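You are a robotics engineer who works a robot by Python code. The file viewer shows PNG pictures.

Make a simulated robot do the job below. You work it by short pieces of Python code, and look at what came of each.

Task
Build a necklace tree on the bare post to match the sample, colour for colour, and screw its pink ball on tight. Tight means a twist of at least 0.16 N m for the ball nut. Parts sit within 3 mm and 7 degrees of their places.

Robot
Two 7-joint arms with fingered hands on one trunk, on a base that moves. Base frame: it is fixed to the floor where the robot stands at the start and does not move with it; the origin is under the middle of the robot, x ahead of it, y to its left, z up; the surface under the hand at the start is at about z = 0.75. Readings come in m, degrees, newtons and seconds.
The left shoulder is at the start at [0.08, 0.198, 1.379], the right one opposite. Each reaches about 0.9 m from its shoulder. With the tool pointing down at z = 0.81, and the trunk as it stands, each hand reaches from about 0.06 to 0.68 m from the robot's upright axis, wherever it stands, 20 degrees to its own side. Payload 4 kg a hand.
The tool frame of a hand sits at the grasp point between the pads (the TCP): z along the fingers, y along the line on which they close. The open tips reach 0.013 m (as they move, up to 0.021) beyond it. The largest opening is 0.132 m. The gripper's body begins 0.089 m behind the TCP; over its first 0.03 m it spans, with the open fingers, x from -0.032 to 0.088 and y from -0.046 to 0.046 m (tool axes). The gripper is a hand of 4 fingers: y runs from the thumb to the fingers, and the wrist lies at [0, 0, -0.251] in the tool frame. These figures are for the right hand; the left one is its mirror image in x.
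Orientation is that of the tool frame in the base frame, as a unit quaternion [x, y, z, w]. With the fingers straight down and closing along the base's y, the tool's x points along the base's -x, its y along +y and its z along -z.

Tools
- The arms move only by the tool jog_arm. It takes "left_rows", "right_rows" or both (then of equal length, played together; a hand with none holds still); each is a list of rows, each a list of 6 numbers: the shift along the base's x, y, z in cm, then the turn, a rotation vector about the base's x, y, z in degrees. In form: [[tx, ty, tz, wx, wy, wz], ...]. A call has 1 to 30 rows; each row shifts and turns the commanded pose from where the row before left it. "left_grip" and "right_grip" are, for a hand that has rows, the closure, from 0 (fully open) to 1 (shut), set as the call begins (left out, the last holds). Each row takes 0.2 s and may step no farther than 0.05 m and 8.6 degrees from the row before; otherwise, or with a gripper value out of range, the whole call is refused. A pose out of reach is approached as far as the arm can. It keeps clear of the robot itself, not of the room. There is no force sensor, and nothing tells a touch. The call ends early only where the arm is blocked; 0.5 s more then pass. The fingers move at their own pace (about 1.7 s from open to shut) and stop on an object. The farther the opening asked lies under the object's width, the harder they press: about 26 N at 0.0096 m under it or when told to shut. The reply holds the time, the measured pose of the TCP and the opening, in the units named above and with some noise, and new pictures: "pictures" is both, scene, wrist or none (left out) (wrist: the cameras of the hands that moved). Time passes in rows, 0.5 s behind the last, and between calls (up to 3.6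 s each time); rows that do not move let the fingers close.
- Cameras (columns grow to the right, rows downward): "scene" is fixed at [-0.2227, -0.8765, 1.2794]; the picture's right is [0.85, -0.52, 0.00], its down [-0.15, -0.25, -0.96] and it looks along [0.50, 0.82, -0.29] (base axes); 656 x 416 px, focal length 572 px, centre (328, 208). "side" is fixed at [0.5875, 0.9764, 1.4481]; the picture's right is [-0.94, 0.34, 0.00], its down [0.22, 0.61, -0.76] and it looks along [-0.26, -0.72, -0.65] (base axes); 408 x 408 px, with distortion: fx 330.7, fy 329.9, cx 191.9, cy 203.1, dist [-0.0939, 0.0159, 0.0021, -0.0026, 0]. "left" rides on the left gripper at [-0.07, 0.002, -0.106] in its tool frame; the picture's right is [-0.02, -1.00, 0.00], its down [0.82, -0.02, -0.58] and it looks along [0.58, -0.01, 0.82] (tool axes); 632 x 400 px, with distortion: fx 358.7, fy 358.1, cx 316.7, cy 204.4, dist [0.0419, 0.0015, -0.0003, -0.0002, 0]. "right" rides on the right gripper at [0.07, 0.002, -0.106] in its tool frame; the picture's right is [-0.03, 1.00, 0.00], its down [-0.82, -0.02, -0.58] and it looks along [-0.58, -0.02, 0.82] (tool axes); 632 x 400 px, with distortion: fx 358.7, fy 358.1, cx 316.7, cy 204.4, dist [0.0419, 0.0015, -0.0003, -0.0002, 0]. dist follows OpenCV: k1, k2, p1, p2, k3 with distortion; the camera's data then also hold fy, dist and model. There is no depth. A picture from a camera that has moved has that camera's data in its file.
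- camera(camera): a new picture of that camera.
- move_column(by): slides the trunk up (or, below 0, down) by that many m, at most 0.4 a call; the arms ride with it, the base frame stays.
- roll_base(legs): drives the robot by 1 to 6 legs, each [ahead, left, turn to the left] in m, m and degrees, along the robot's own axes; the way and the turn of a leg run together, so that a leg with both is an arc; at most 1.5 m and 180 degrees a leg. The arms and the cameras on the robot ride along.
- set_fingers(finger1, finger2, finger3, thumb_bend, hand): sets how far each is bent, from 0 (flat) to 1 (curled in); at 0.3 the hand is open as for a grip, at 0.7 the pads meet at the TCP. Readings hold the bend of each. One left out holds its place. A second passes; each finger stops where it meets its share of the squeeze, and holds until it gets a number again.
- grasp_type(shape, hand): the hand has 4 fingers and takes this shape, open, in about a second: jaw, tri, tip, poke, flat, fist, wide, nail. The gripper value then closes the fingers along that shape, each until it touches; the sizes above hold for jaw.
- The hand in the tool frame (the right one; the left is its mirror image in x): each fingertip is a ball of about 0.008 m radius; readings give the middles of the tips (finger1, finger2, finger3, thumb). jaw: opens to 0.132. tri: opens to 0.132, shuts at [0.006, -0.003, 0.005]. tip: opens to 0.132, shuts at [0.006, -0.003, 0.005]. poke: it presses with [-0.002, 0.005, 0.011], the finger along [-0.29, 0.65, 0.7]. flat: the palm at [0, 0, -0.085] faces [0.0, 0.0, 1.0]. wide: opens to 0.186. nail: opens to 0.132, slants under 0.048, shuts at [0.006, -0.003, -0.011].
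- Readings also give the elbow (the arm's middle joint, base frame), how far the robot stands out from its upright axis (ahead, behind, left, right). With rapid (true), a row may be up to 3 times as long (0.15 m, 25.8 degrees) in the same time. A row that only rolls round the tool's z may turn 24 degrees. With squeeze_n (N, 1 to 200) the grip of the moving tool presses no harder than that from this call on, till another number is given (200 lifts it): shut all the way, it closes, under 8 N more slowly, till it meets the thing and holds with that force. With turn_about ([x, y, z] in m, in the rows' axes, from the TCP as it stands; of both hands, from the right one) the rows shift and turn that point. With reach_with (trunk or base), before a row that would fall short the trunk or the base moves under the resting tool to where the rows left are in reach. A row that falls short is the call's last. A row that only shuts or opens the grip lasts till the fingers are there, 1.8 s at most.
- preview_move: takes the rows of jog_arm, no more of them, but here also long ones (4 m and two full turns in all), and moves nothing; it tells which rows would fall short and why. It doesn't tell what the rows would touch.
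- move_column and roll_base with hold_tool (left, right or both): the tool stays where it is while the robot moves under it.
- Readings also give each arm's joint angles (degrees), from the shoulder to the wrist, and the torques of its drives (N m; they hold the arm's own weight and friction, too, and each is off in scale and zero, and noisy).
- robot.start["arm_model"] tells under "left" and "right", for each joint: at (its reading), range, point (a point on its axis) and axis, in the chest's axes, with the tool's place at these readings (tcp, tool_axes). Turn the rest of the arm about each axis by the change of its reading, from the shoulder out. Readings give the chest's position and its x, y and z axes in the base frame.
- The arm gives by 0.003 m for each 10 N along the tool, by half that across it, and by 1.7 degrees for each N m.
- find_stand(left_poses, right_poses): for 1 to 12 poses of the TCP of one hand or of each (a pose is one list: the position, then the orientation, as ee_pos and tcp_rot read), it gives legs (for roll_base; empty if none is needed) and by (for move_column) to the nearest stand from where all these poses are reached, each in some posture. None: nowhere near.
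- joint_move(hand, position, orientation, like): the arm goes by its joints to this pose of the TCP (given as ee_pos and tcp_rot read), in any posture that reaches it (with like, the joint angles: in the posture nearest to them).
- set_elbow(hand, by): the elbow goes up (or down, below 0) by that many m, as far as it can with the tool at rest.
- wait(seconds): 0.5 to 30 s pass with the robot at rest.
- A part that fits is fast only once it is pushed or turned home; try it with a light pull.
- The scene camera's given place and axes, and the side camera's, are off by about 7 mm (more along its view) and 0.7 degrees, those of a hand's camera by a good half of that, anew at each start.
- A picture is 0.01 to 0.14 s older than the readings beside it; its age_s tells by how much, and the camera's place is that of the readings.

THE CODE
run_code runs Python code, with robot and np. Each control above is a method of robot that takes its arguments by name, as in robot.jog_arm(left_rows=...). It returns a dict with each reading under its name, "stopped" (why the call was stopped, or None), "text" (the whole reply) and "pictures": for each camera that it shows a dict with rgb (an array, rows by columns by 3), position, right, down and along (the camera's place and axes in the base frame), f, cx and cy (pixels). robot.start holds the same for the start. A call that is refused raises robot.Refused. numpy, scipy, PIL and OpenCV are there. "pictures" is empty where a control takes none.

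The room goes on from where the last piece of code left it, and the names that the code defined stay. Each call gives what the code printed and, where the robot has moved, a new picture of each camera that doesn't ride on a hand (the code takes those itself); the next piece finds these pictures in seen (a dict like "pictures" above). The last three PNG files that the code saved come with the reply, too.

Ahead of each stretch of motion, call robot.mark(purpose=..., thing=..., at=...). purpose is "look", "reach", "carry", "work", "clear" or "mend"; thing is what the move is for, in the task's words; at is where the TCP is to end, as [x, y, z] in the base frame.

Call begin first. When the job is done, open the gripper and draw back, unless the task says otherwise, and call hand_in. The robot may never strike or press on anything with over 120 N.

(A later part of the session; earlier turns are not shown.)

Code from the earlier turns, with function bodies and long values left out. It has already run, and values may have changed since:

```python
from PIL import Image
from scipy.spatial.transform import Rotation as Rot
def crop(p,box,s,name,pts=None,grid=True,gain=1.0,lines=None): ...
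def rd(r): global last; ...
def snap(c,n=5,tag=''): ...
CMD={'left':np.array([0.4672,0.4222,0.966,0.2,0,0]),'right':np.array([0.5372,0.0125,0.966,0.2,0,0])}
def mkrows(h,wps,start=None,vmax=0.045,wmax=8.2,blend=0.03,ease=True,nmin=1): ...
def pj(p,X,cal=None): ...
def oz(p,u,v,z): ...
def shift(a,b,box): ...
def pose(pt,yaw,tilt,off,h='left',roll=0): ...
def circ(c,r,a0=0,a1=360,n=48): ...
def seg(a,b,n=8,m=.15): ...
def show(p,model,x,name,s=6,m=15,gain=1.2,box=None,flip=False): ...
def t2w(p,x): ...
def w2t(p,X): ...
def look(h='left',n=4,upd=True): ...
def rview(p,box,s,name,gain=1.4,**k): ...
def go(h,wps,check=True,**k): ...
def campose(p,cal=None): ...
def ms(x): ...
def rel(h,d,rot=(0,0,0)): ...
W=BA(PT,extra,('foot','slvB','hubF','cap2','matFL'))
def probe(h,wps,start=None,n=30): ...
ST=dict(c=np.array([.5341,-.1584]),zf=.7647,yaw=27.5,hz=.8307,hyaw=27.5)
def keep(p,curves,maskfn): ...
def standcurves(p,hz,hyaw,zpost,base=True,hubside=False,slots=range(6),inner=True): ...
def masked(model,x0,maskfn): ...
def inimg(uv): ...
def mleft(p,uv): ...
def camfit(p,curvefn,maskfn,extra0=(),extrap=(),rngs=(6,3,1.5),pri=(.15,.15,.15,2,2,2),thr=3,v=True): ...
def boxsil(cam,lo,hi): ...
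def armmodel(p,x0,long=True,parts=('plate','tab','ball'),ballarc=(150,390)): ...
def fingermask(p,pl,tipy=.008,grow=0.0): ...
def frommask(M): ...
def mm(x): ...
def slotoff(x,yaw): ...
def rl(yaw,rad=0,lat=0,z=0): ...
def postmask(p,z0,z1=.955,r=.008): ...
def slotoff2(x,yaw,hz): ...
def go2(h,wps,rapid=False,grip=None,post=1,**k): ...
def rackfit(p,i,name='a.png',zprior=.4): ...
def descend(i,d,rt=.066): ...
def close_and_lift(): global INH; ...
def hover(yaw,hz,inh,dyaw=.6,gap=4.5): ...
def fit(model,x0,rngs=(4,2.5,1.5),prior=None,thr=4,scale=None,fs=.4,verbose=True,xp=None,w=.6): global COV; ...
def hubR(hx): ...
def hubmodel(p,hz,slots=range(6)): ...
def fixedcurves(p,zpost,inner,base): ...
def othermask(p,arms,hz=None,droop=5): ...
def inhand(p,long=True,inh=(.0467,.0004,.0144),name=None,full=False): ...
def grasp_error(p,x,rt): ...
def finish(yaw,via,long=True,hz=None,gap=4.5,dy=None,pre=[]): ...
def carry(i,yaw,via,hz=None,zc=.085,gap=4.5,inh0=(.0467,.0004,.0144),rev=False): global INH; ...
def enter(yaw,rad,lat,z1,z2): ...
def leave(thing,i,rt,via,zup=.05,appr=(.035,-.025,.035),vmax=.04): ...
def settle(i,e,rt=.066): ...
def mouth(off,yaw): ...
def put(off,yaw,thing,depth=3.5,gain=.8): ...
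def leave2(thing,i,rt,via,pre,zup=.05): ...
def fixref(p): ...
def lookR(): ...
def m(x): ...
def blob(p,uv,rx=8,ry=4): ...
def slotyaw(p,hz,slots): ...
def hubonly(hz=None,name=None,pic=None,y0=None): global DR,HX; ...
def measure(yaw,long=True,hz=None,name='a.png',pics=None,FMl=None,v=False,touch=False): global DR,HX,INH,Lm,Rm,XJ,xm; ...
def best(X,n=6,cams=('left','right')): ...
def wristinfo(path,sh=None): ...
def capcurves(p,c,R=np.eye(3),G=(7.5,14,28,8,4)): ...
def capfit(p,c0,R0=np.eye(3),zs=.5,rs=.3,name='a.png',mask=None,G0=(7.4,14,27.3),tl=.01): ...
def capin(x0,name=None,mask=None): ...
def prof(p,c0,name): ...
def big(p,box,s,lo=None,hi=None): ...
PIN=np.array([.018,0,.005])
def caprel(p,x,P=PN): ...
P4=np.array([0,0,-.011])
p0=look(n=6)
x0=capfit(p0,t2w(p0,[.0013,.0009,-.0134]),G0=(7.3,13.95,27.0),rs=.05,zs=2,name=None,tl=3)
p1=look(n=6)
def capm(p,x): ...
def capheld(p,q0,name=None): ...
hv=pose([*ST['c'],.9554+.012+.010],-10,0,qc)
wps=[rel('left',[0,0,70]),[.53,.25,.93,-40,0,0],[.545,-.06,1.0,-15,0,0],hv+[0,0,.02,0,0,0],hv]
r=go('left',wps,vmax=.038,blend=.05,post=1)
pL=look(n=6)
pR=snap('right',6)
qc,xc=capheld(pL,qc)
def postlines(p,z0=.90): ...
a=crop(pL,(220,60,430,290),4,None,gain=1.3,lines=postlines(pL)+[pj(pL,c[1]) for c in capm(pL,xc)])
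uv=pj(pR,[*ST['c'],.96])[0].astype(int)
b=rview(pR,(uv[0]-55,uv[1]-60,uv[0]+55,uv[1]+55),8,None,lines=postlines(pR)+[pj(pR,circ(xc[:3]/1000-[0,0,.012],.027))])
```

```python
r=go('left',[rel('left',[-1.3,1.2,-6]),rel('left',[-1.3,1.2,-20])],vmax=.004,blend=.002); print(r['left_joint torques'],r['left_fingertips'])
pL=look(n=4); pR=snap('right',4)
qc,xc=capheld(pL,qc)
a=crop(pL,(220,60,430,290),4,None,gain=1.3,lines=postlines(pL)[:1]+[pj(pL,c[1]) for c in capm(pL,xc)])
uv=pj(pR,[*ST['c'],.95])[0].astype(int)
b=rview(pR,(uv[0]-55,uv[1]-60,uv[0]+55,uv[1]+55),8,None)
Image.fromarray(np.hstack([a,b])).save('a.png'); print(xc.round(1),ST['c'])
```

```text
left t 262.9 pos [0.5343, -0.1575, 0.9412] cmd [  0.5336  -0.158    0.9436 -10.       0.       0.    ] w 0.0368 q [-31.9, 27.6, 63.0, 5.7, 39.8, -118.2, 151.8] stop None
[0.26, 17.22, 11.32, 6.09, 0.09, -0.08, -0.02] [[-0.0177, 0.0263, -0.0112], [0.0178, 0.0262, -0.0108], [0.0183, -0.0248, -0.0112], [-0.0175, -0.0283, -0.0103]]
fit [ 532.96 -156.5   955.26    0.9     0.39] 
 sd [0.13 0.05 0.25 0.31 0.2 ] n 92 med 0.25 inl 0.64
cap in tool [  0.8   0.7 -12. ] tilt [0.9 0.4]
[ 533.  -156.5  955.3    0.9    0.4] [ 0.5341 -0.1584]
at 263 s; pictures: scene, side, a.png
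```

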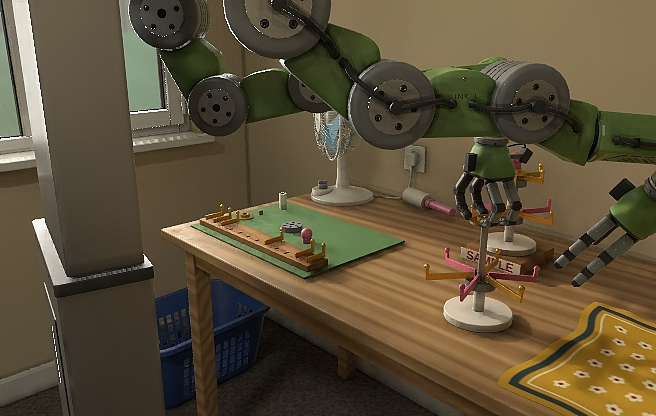

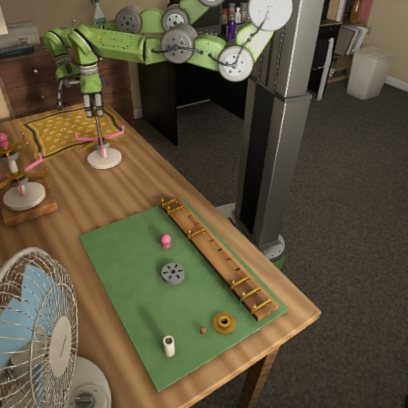

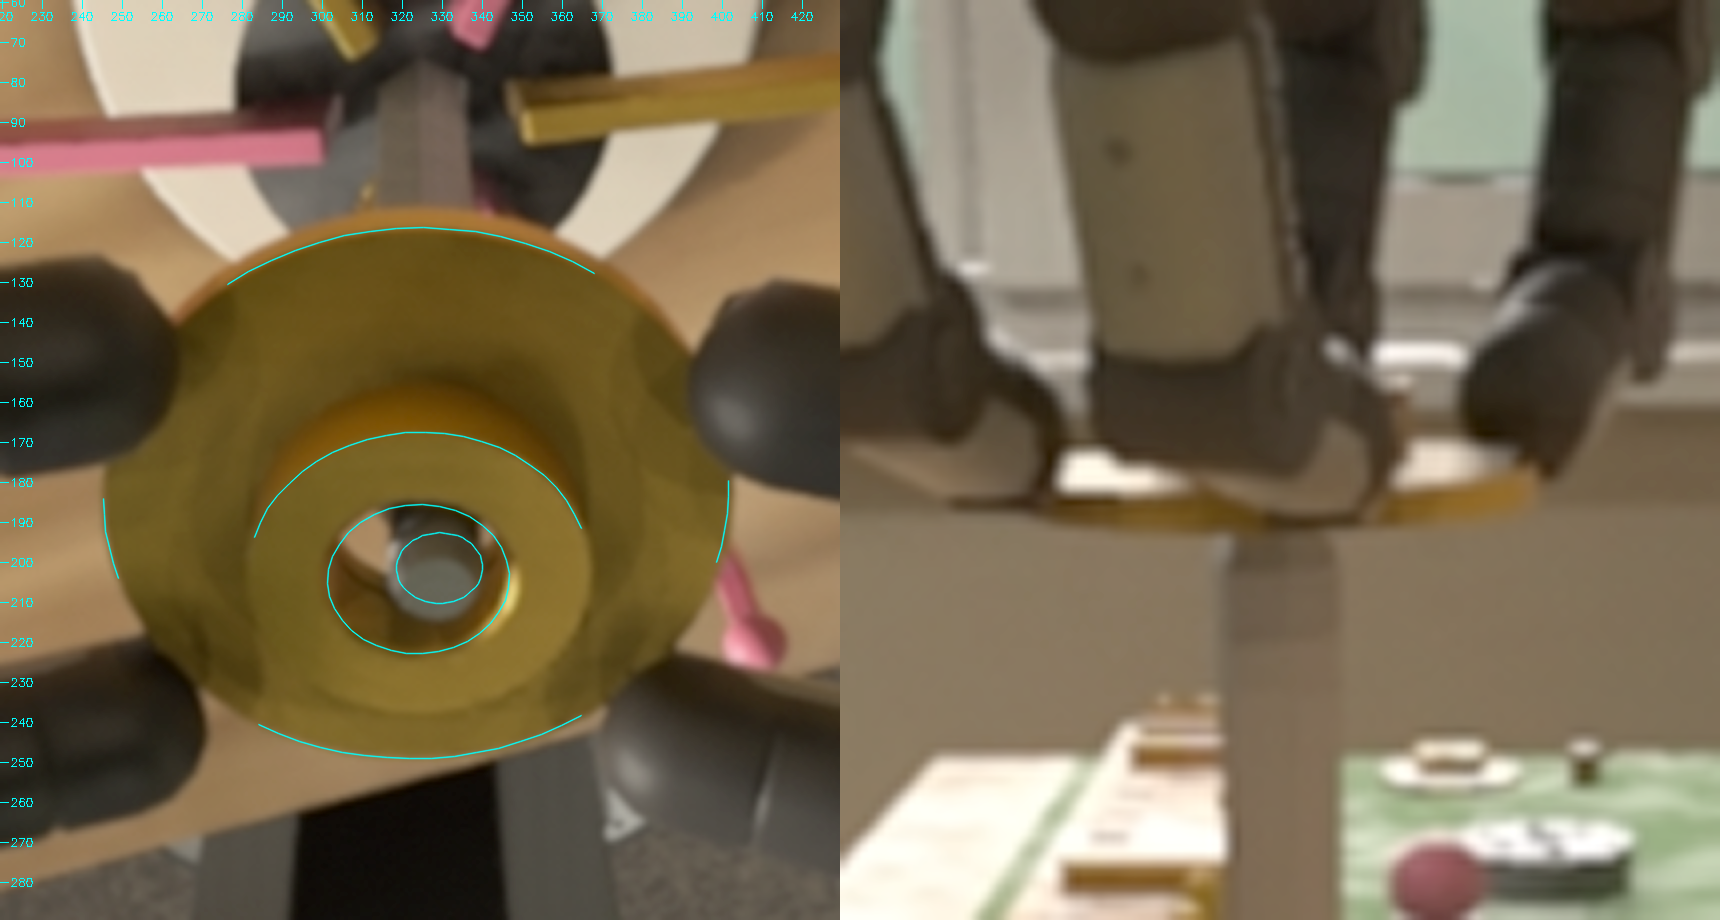

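```python
c=CMD['left'].copy()
r=go('left',[rel('left',[.6,-.9,-3]),rel('left',[.6,-.9,-16])],vmax=.004,blend=.002,quiet=True); print(r['left_joint torques'])
pL=look(n=3); qc2,xc=capheld(pL,qc)
if abs(qc2[2]-qc[2])<.002 and np.abs(xc[3:]).max()<4:
    r=go('left',[np.r_[CMD['left'][:2],.8755,CMD['left'][3:]]],vmax=.011,post=0); print(r['left_joint torques'],r['left_fingertips'])
pL=look(n=4); pR=snap('right',4)
qc,xc=capheld(pL,qc)
a=crop(pL,(220,60,430,290),4,None,gain=1.3,lines=[pj(pL,c[1]) for c in capm(pL,xc)])
uv=pj(pR,[*ST['c'],.90])[0].astype(int)
b=rview(pR,(uv[0]-90,uv[1]-110,uv[0]+90,uv[1]+120),4,None)
Image.fromarray(np.hstack([a,b])).save('a.png'); print(xc.round(1),ST['c'])
```

```text
[1.2, 14.99, 9.89, 4.76, -0.55, -0.61, -0.03]
fit [ 533.52 -156.52  940.56    0.3    -0.55] 
 sd [0.1  0.05 0.19 0.22 0.18] n 84 med 0.23 inl 0.79
cap in tool [  0.6   0.5 -12.6] tilt [ 0.3 -0.6]
left t 265.9 pos [0.5347, -0.1575, 0.8777] cmd [  0.5342  -0.1589   0.8755 -10.       0.       0.    ] w 0.0364 q [-31.8, 27.2, 52.7, 10.4, 35.3, -109.6, 147.0] stop None
[2.58, 16.06, 9.73, 4.93, -1.17, -0.55, -0.06] [[-0.0177, 0.0263, -0.0112], [0.0178, 0.0262, -0.0108], [0.0183, -0.0248, -0.0112], [-0.0175, -0.0283, -0.0103]]
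fit [ 533.76 -157.1   891.09    0.31   -0.77] 
 sd [0.1  0.05 0.18 0.24 0.21] n 72 med 0.25 inl 0.82
cap in tool [  0.7   0.2 -12.6] tilt [ 0.3 -0.8]
[ 533.8 -157.1  891.1    0.3   -0.8] [ 0.5341 -0.1584]
at 266 s; pictures: scene, side, a.png
```

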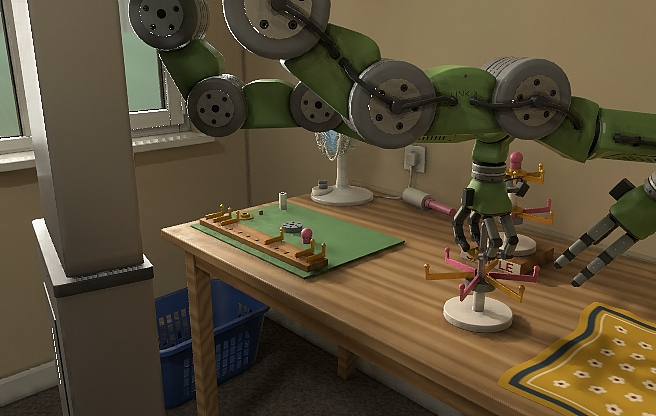

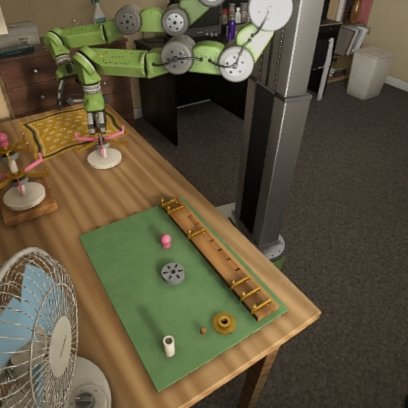

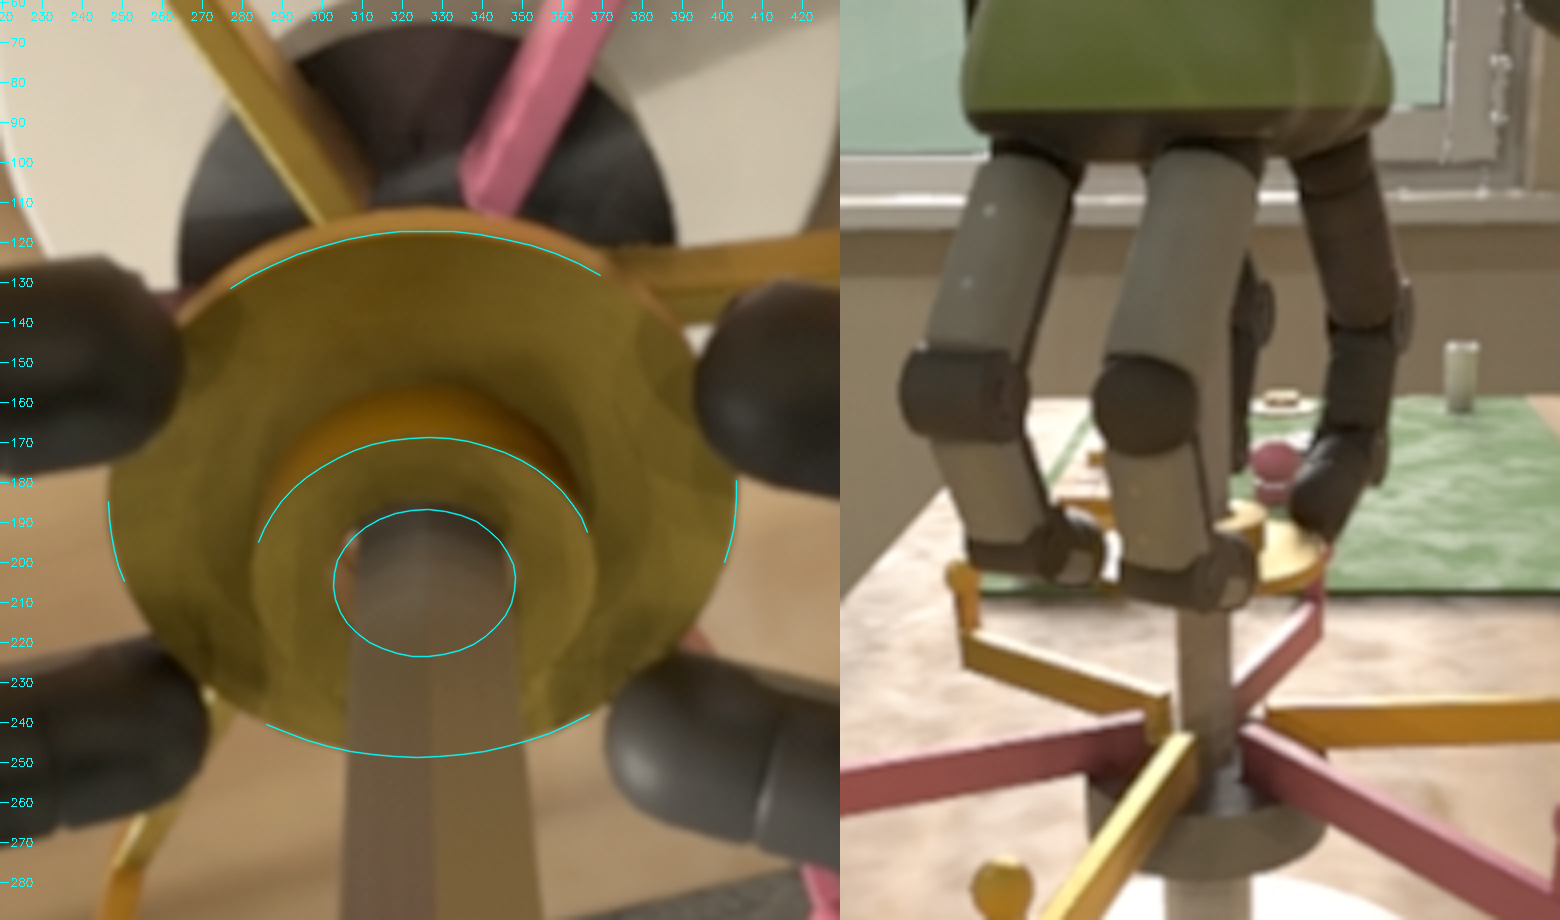

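```python
r=go('left',[rel('left',[-.4,-.9,-4.0])],vmax=.002,post=0); print(r['left_joint torques'])
robot.mark(purpose="clear",thing="gold cap for the lower tier",at=[.534,-.158,.985])
r=rd(robot.set_fingers(finger1=.52,finger2=.52,finger3=.52,thumb_bend=.52,hand='left')); print(r['left_bend'],r['left_fingertips'],r['left_ee_pos'],r['left_joint torques'])
pL=look(n=4); pR=snap('right',4)
a=crop(pL,(220,40,430,270),4,None,gain=1.3)
uv=pj(pR,[*ST['c'],.90])[0].astype(int)
b=rview(pR,(uv[0]-90,uv[1]-110,uv[0]+90,uv[1]+120),4,None)
Image.fromarray(np.hstack([a,b])).save('a.png')
```

```text
left t 267.1 pos [0.5343, -0.1581, 0.8704] cmd [  0.5338  -0.1598   0.8715 -10.       0.       0.    ] w 0.0364 q [-32.0, 27.0, 51.8, 11.4, 35.2, -109.6, 147.3] stop None
[0.09, 16.53, 10.74, 5.68, -0.06, -0.14, -0.02]
[0.63, 0.63, 0.63, 0.44] [[-0.0182, 0.0254, -0.0061], [0.0176, 0.0249, -0.0052], [0.0182, -0.0247, -0.0053], [-0.0192, -0.0308, -0.0064]] [0.5342, -0.1582, 0.8705] [0.18, 17.52, 11.33, 5.74, 0.03, -0.04, -0.05]
at 268 s; pictures: scene, side, a.png
```

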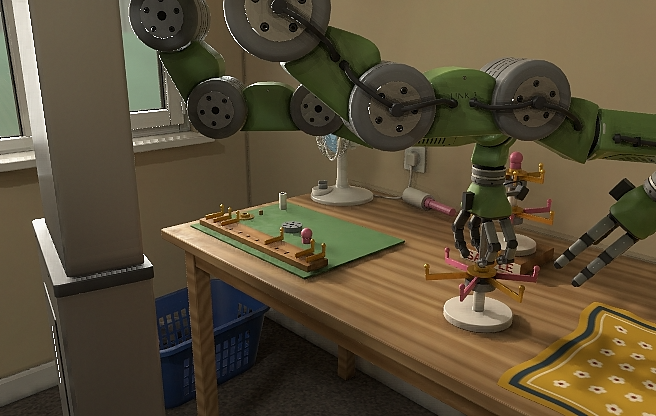

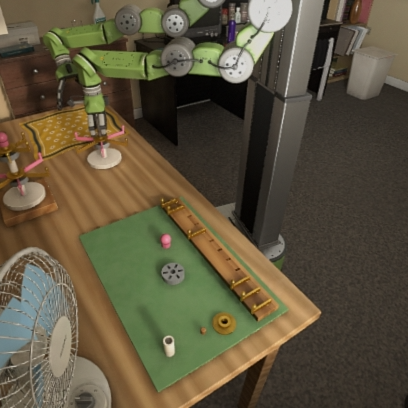

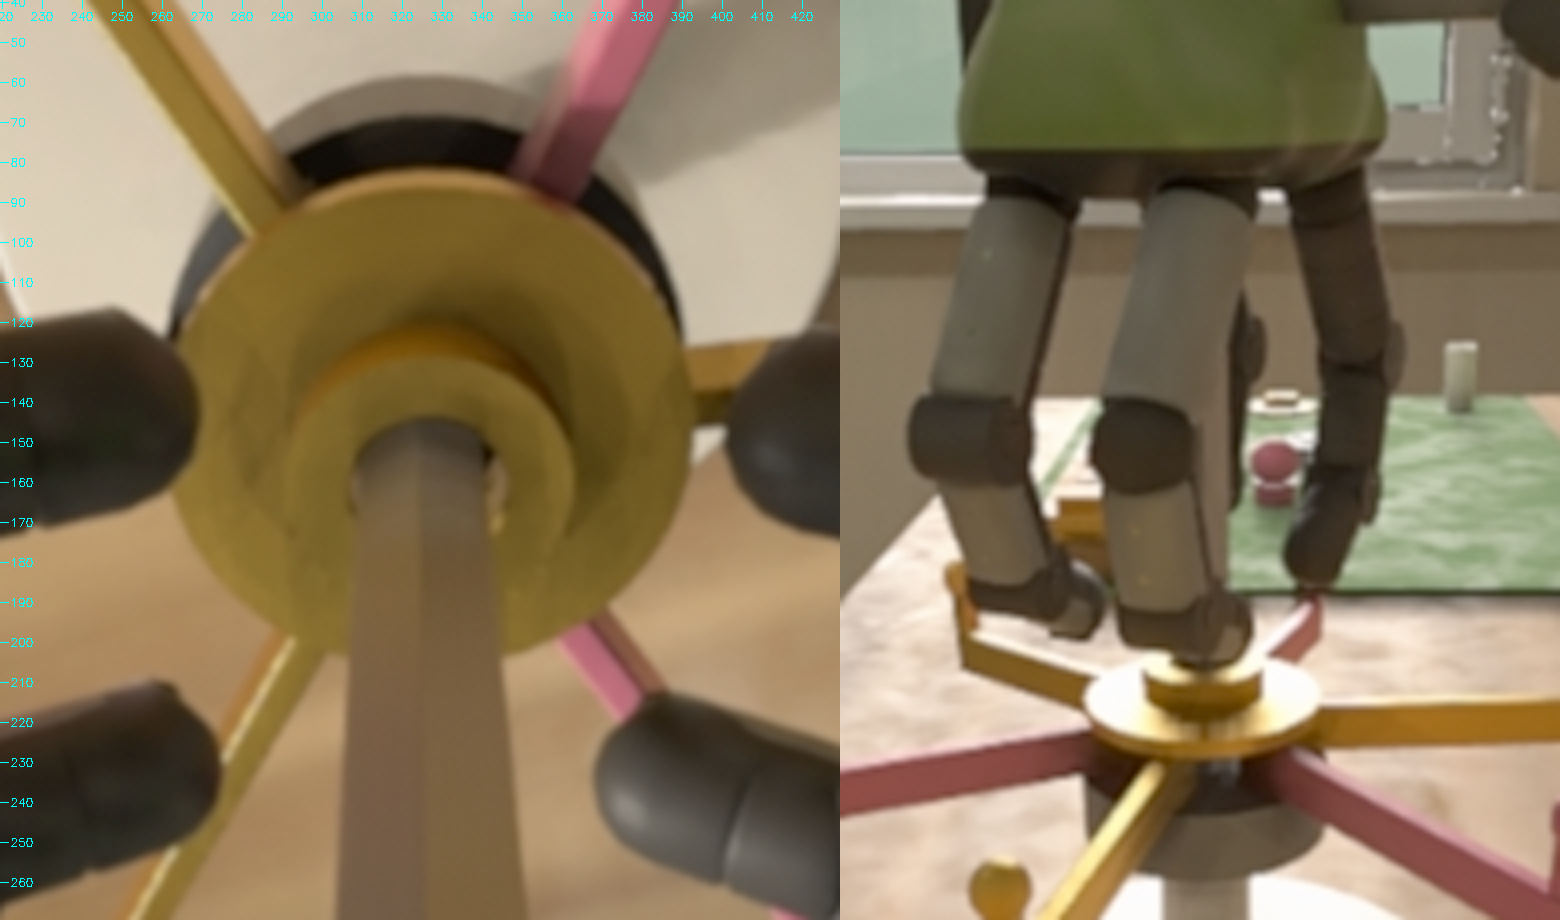

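```python
c=CMD['left'].copy()
hv=pose([*W['slvB'][:2],.838],40,42,PIN)
wps=[c+[0,0,.125,0,0,0],[.56,.0,.995,0,3,0],[.57,.38,.92,22,22,0],hv]
rows,path=mkrows('left',wps,vmax=.042,blend=.03); print(len(rows)); print(wristinfo(path)[::3])
print(probe('left',wps+[pose([*W['slvB'][:2],.795],40,42,PIN)]))
r=go('left',[c+[0,0,.045,0,0,0]],vmax=.02,quiet=True); print(r['left_fingertips'])
robot.mark(purpose="reach",thing="second white sleeve",at=[float(x) for x in pose([*W['slvB'][:2],.797],40,42,PIN)[:3]])
r=go('left',wps,vmax=.042,blend=.025,post=1); print(r['left_fingertips'],r['left_bend'])
pL=look(n=6); pR=snap('right',6)
crop(pL,(200,90,450,320),4,'a.png',gain=1.2,lines=[pj(pL,circ(W['slvB'],.011)),pj(pL,circ(W['slvB'],.0073)),pj(pL,circ(W['slvB']-[0,0,.05],.011))])
rview(pR,(150,110,470,330),4,'b.png')
```

```text
24
[[  0.553 -31.807   0.184   0.583]
 [  0.553 -31.728   0.08    0.558]
 [  0.511 -20.363   0.06    0.515]
 [  0.472  -7.06    0.077   0.478]
 [  0.45    7.042   0.106   0.462]
 [  0.457  20.814   0.137   0.477]
 [  0.475  33.316   0.176   0.506]
 [  0.501  44.258   0.223   0.549]
 [  0.538  51.53    0.266   0.6  ]]
(23, 'every row is in reach')
[[-0.0185, 0.03, 0.0017], [0.0181, 0.0307, 0.002], [0.0175, -0.0316, 0.0011], [-0.0192, -0.0308, -0.0064]]
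left t 275.6 pos [0.5276, 0.6612, 0.855] cmd [ 0.527   0.6607  0.8538 40.     42.      0.    ] w 0.0547 q [51.0, 24.7, 39.1, 19.7, 23.7, -49.4, 87.0] stop None
[[-0.018, 0.0383, 0.0047], [0.0177, 0.0376, 0.0049], [0.0186, -0.0382, 0.0047], [-0.0192, -0.0308, -0.0064]] [0.52, 0.52, 0.52, 0.44]
at 276 s; pictures: scene, side, a.png, b.png
```

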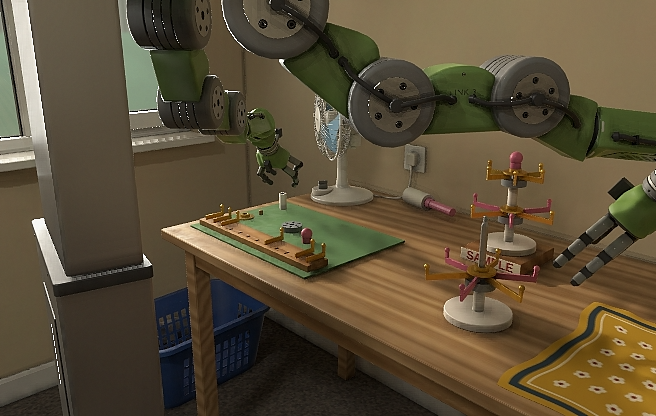

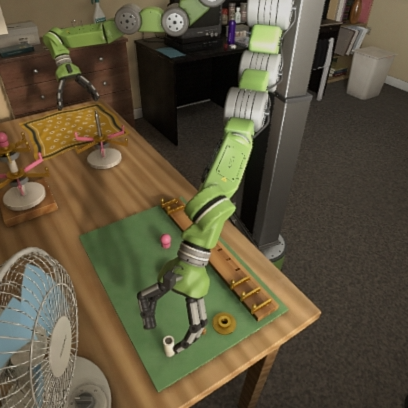

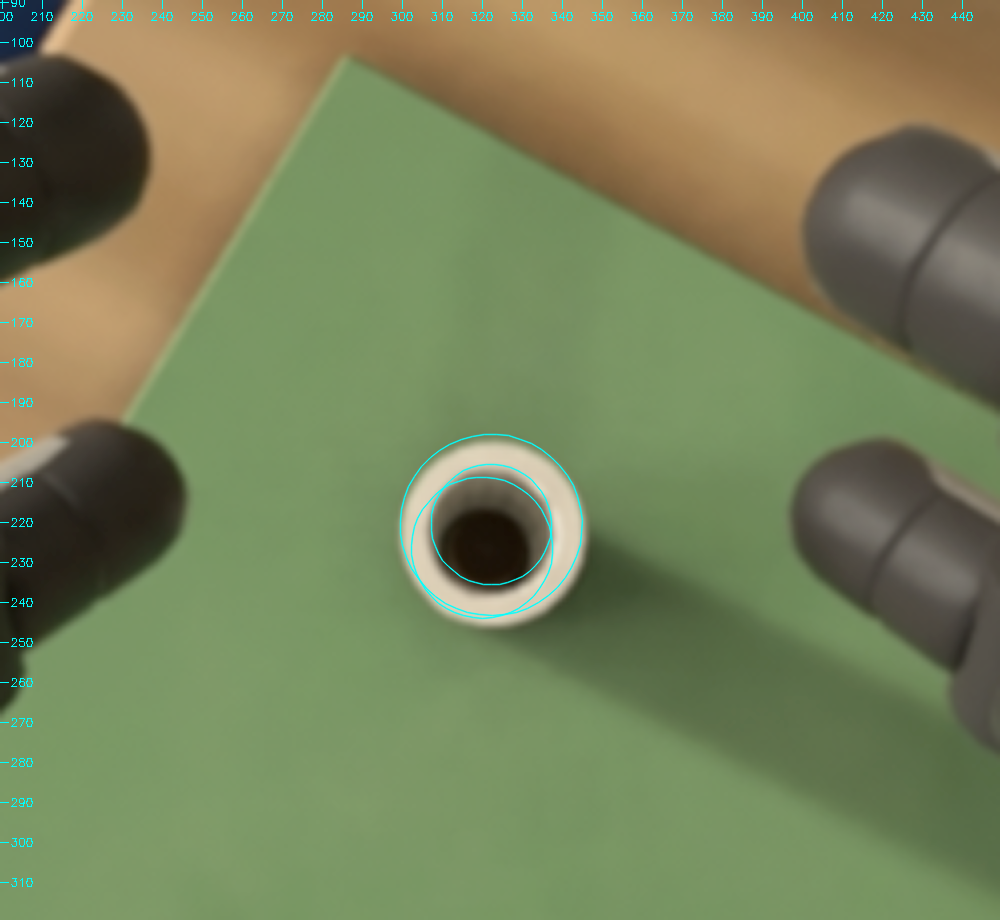

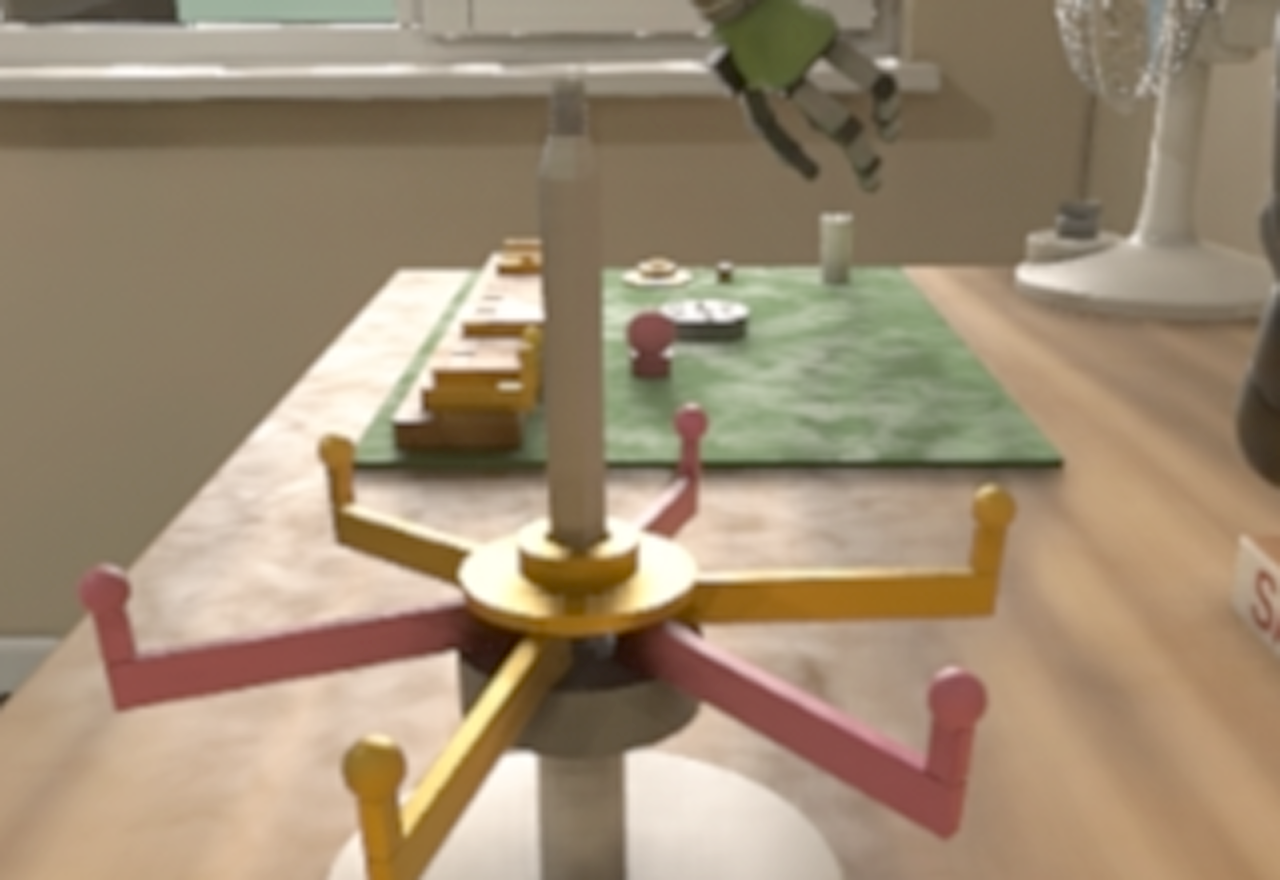

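```python
def slvfit(p,c0,zs=.3,name=None,R0=(11.5,7.2),rs=.5,arcs=((0,360),)):
    def m(x): return [(p,circ(x[:3]/1000,x[3]/1000,a,b,int((b-a)/8))) for a,b in arcs]+[(p,circ(x[:3]/1000,x[4]/1000,n=36))]
    x=fit(m,np.r_[np.array(c0)*1000,R0],rngs=(4,2.5,1.5),prior=[4,4,zs,rs,rs],thr=3)
    if name: show(p,m,x,name,s=6,m=50,gain=1.1)
    return x
xs=slvfit(pL,oz(pL,323,222.5,.8071))
d=xs[:3]+[0,0,-12]-t2w(pL,PIN)*1000; print(d)
d[:2]+=rl(40,0,-.9)[:2]
r=go('left',[rel('left',[d[0],d[1],d[2]*.4]),rel('left',d)],vmax=.014,post=1,blend=.01)
pL=look(n=5); xs=slvfit(pL,xs[:3]/1000,zs=1,R0=xs[3:],rs=.05,name='a.png'); o=caprel(pL,xs,PIN)
```

```text
fit [518.61 653.5  807.09  11.1    7.35] 
 sd [0.05 0.05 0.3  0.05 0.06] n 81 med 0.26 inl 0.89
[ -0.1935  -0.7698 -44.1528]
left t 277.3 pos [0.5285, 0.6601, 0.8081] cmd [ 0.5274  0.6593  0.8096 40.     42.      0.    ] w 0.0547 q [50.8, 30.8, 27.7, 17.2, 23.0, -40.4, 82.2] stop None
fit [517.76 654.83 806.13  11.07   7.35] 
 sd [0.06 0.04 0.51 0.04 0.04] n 77 med 0.17 inl 0.82
cap ahead,left; tips above boss top [  0.1   1.6 -13.8]
at 277 s; pictures: scene, side, a.png
```

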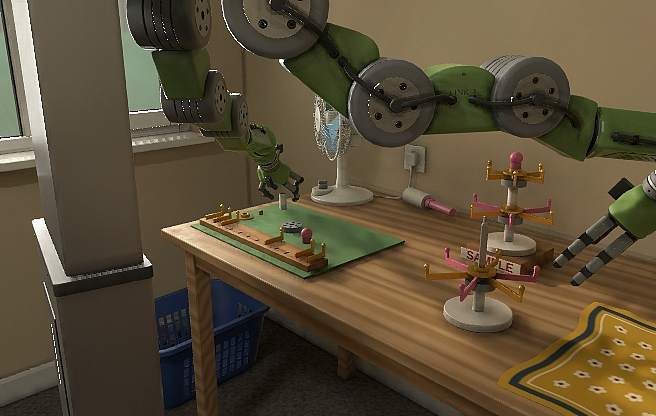

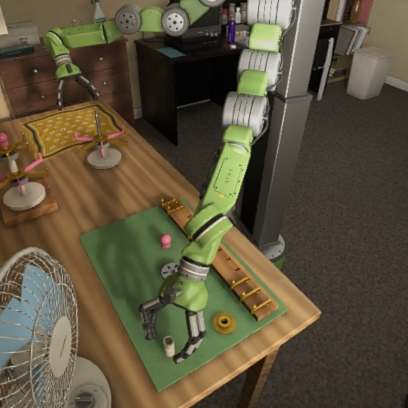

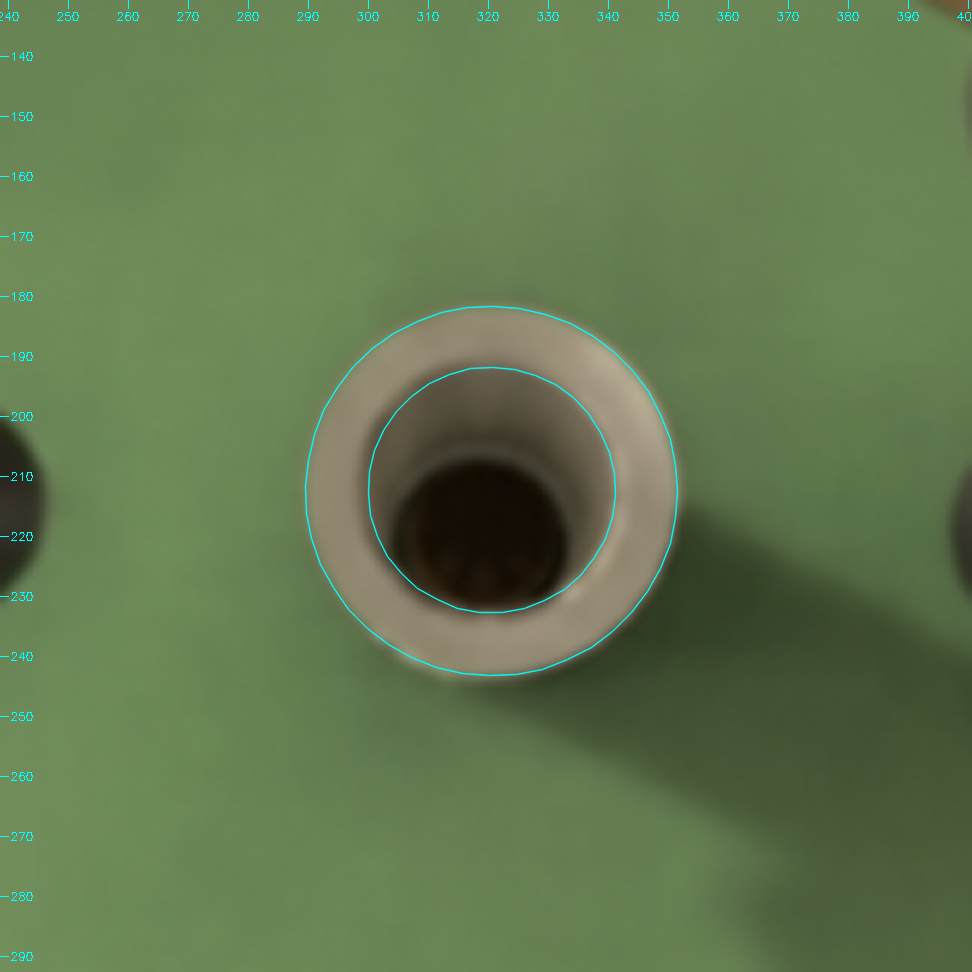

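```python
r=rd(robot.set_fingers(finger2=.68,finger3=.68,hand='left')); print(r['left_bend'],r['left_fingertips'],r['left_joint torques'])
pL=look(n=5); xs=slvfit(pL,xs[:3]/1000,zs=1,R0=xs[3:],rs=.05,name='b.png'); o=caprel(pL,xs,PIN)
```

```text
[0.52, 0.59, 0.59, 0.45] [[-0.018, 0.0383, 0.0047], [0.0183, 0.024, 0.0067], [0.0178, -0.0247, 0.0065], [-0.0192, -0.0308, -0.0064]] [-0.01, 17.93, 10.99, 5.83, 0.18, 0.51, -0.03]
fit [517.9  654.72 806.05  11.07   7.35] 
 sd [0.06 0.04 0.51 0.04 0.04] n 77 med 0.13 inl 0.78
cap ahead,left; tips above boss top [  0.    1.3 -13.7]
at 278 s; pictures: scene, side, b.png
```

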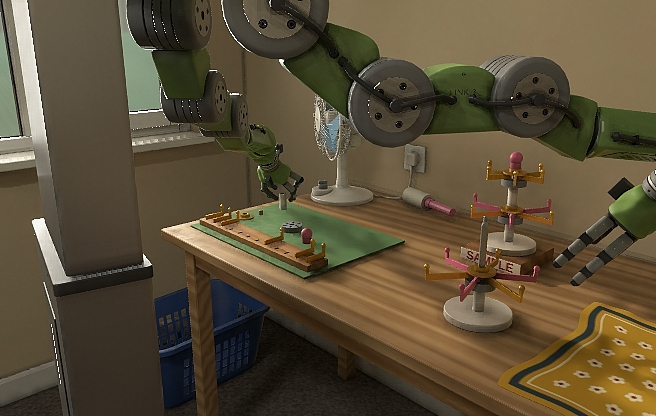

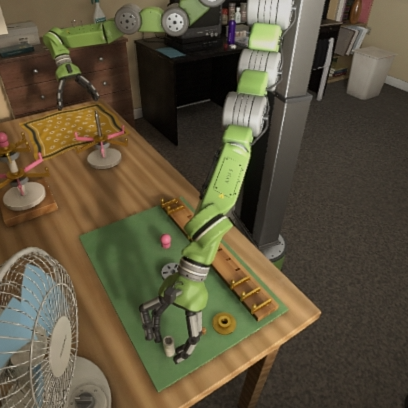

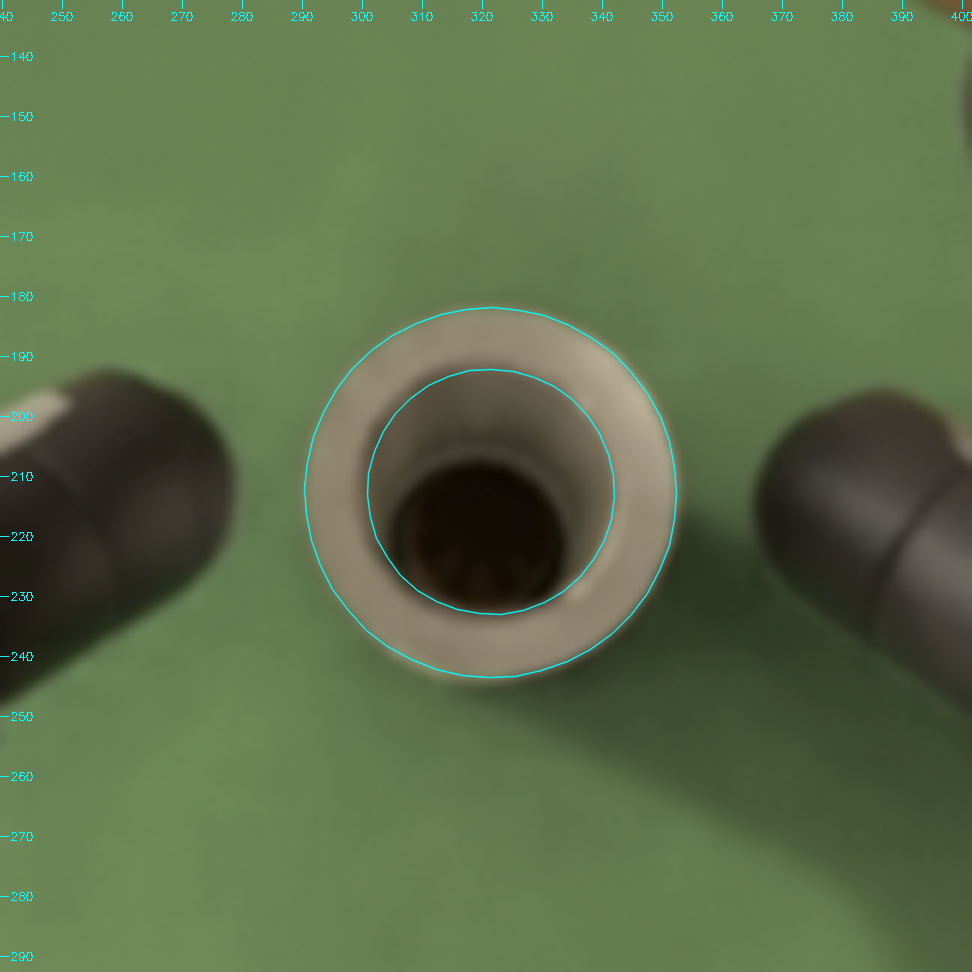

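```python
r=rd(robot.wait(seconds=1.2)); print(r['time_s'],r['left_bend'],r['left_fingertips'],r['left_joint torques'])
pL=look(n=5); xs=slvfit(pL,xs[:3]/1000,zs=1,R0=xs[3:],rs=.05,name='b.png',arcs=((-10,90),(170,270))); o=caprel(pL,xs,PIN)
```

```text
279.7 [0.52, 0.64, 0.64, 0.45] [[-0.018, 0.0383, 0.0047], [0.0179, 0.017, 0.0076], [0.0184, -0.0166, 0.0062], [-0.0192, -0.0308, -0.0064]] [-0.09, 17.19, 10.77, 5.65, 0.14, 0.46, 0.0]
fit [518.7  654.36 806.7   11.06   7.39] 
 sd [0.08 0.06 0.59 0.04 0.04] n 59 med 0.26 inl 0.71
cap ahead,left; tips above boss top [  0.5   0.5 -13.9]
at 280 s; pictures: scene, side, b.png
```

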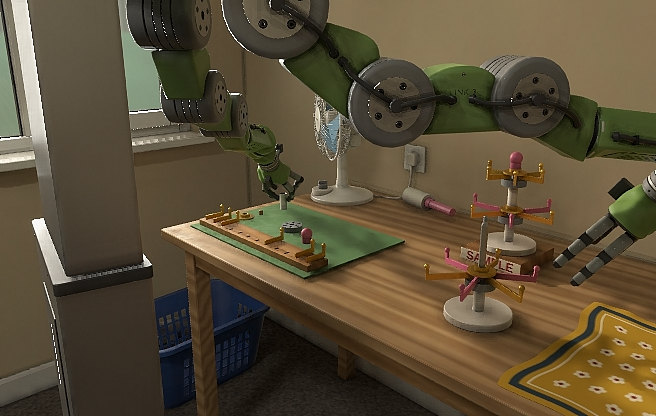

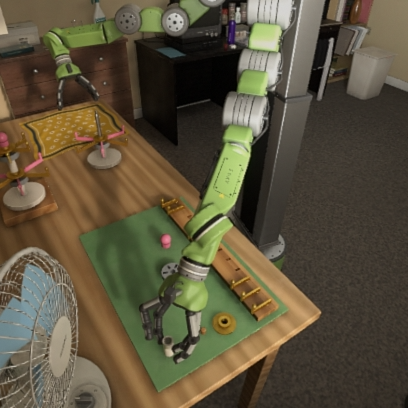

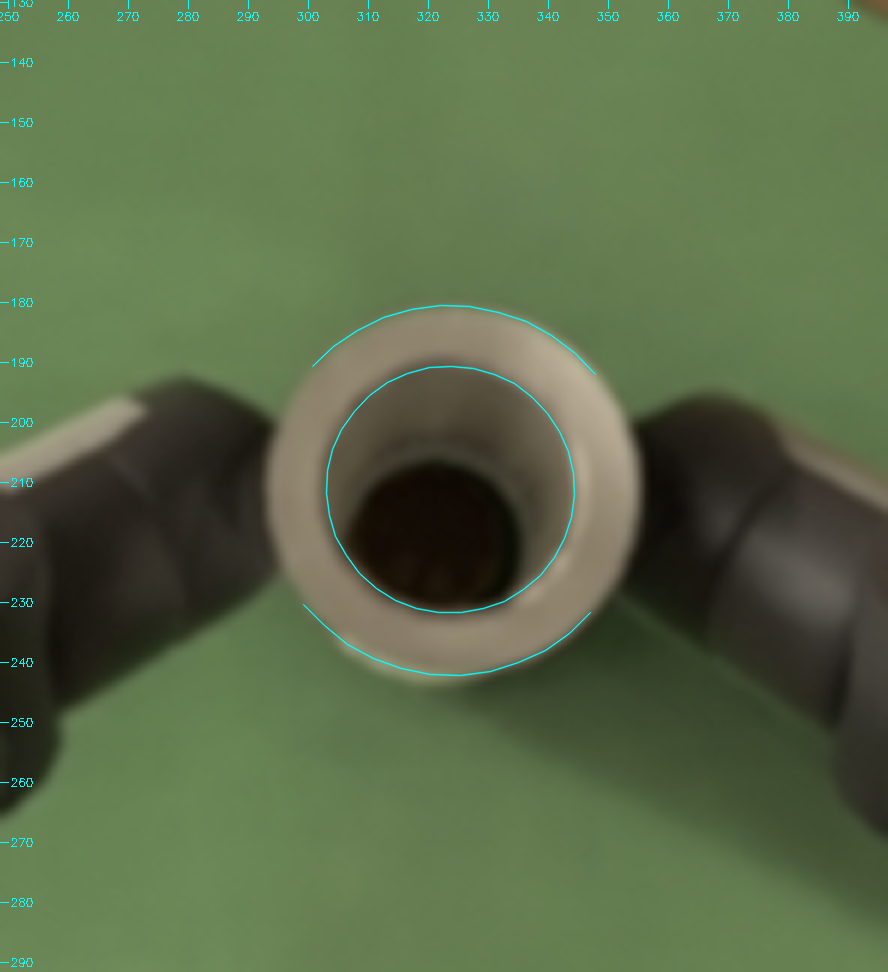

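```python
def slvheld(p,q0,t0=(0,0),name=None):
    """top ring and the bottom of the bore"""
    def m(x):
        R=Rot.from_rotvec(np.radians([x[3],x[4],0])).as_matrix(); c=x[:3]/1000; y=CMD['left'][3]; z=np.zeros(3)
        cs=[circ(z,.01107,y-50,y+50,12),circ(z,.01107,y+130,y+230,12),circ(z,.00738,n=36),circ([0,0,-.049],.0072,y-110,y+110,24)]
        return [(p,C@R.T+c) for C in cs]
    x=fit(m,np.r_[t2w(p,q0)*1000,t0],rngs=(4,2.5,1.5),prior=[3,3,.7,4,4],thr=3)
    if name: show(p,m,x,name,s=7,m=35,gain=1.1)
    R=Rot.from_rotvec(np.radians([x[3],x[4],0])).as_matrix()
    q=w2t(p,x[:3]/1000); qb=w2t(p,x[:3]/1000+R@[0,0,-.05]); print('top',(q*1000).round(1),'bottom',(qb*1000).round(1),'tilt',x[3:].round(1)); return q,qb,x
q0=w2t(pL,xs[:3]/1000)
robot.mark(purpose="carry",thing="second white sleeve onto the post",at=[float(v) for v in pose([*ST['c'],.893],-75,42,PIN)[:3]])
r=go('left',[rel('left',[0,0,40])],vmax=.012,post=0); print(r['left_fingertips'])
pL=look(n=5); qt,qb,xh=slvheld(pL,q0,name='a.png')
```

```text
left t 281.0 pos [0.5275, 0.6596, 0.848] cmd [ 0.5274  0.6593  0.8496 40.     42.      0.    ] w 0.0547 q [50.8, 25.0, 38.2, 19.2, 23.3, -48.0, 86.7] stop None
[[-0.018, 0.0383, 0.0047], [0.0179, 0.017, 0.0076], [0.0184, -0.0166, 0.0062], [-0.0192, -0.0308, -0.0064]]
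fit [520.91 653.75 845.82  -0.01  -0.54] 
 sd [0.08 0.06 0.48 0.15 0.14] n 76 med 0.45 inl 0.62
top [ 8.4  0.6 -4.9] bottom [41.5  0.3 32.6] tilt [-0.  -0.5]
at 281 s; pictures: scene, side, a.png
```

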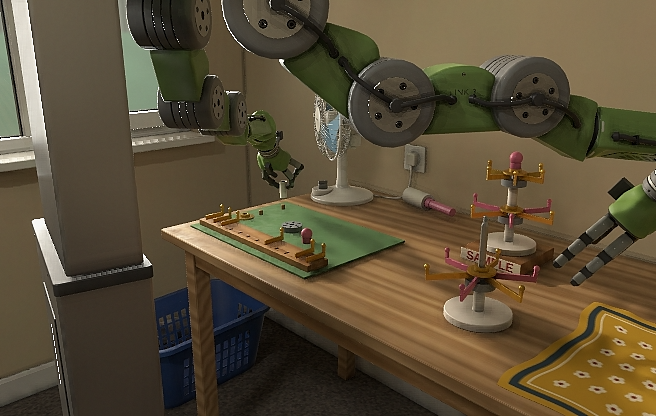

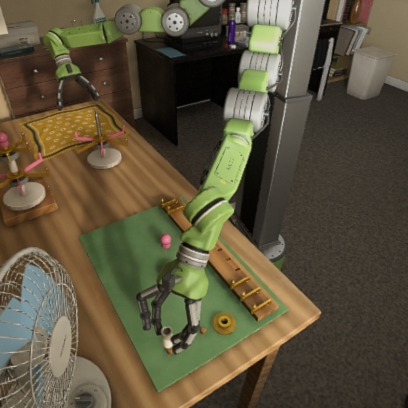

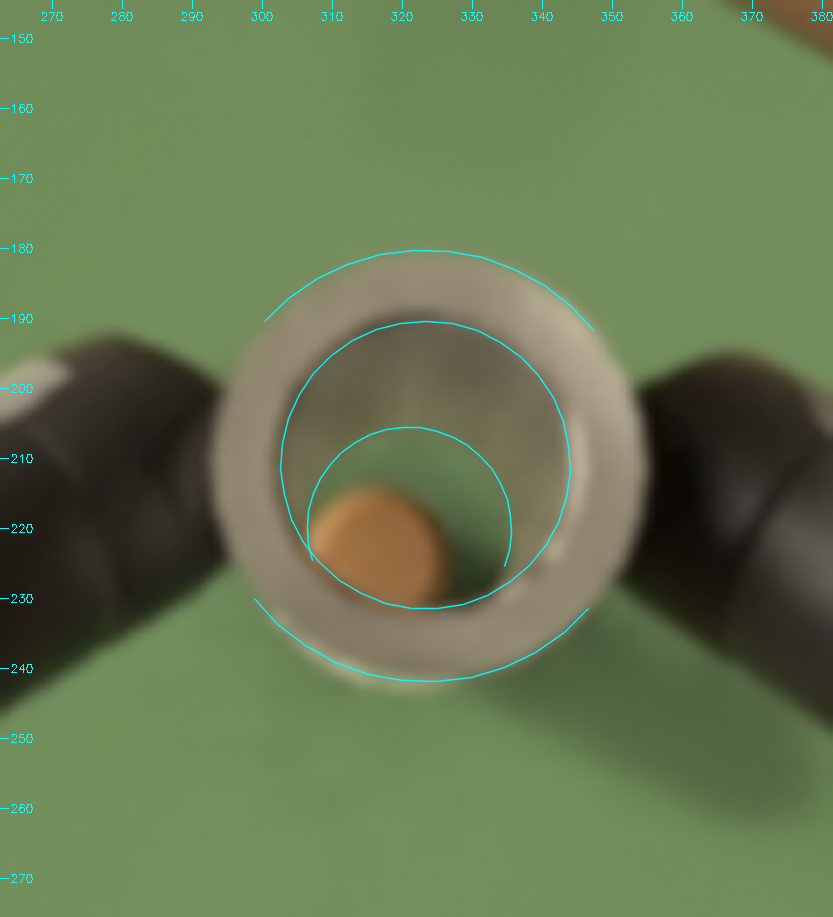

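```python
hv=pose([*ST['c'],.9554+.008],-75,42,qb)
wps=[pose([.545,.60,.885],32,42,PIN),pose([.62,.30,.95],-25,42,PIN),pose([.575,-.02,1.035],-65,42,PIN),hv+[0,0,.022,0,0,0],hv]
rows,path=mkrows('left',wps,vmax=.042,blend=.05); print(len(rows)); print(wristinfo(path)[::3])
print(probe('left',wps+[hv-[0,0,.11,0,0,0]]))
r=go('left',wps,vmax=.042,blend=.05,post=1); print(r['left_fingertips'])
pL=look(n=6); pR=snap('right',6)
qt,qb,xh=slvheld(pL,qt)
a=crop(pL,(280,170,366,256),10,None,gain=1.3,lines=postlines(pL)[:1]+[pj(pL,circ(t2w(pL,qb),.0072))])
uv=pj(pR,[*ST['c'],.97])[0].astype(int)
b=rview(pR,(uv[0]-43,uv[1]-43,uv[0]+43,uv[1]+43),10,None,lines=postlines(pR)+[pj(pR,circ(t2w(pL,qb),.011))])
Image.fromarray(np.hstack([a,b])).save('a.png'); print(t2w(pL,qb).round(4),ST['c'])
```

```text
23
[[  0.535  51.06    0.273   0.6  ]
 [  0.506  46.627   0.217   0.551]
 [  0.475  40.956   0.192   0.512]
 [  0.469  33.175   0.167   0.498]
 [  0.455  23.964   0.139   0.476]
 [  0.437  13.121   0.108   0.45 ]
 [  0.441   0.66    0.078   0.448]
 [  0.446 -13.2     0.081   0.454]]
(23, 'every row is in reach')
left t 286.7 pos [0.5368, -0.1666, 1.0142] cmd [  0.5362  -0.1672   1.0154 -75.      42.       0.    ] w 0.0547 q [-17.8, -7.3, 83.9, 32.7, 66.1, -101.5, 68.5] stop None
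[[-0.018, 0.0383, 0.0047], [0.0179, 0.017, 0.0076], [0.0184, -0.0166, 0.0062], [-0.0192, -0.0308, -0.0064]]
fit [ 534.25 -156.26 1013.51   -1.23   -0.  ] 
 sd [0.05 0.06 0.41 0.12 0.13] n 76 med 0.25 inl 0.76
top [ 7.8  0.6 -6. ] bottom [40.7  0.5 31.6] tilt [-1.2 -0. ]
[ 0.5343 -0.1573  0.9635] [ 0.5341 -0.1584]
at 287 s; pictures: scene, side, a.png
```

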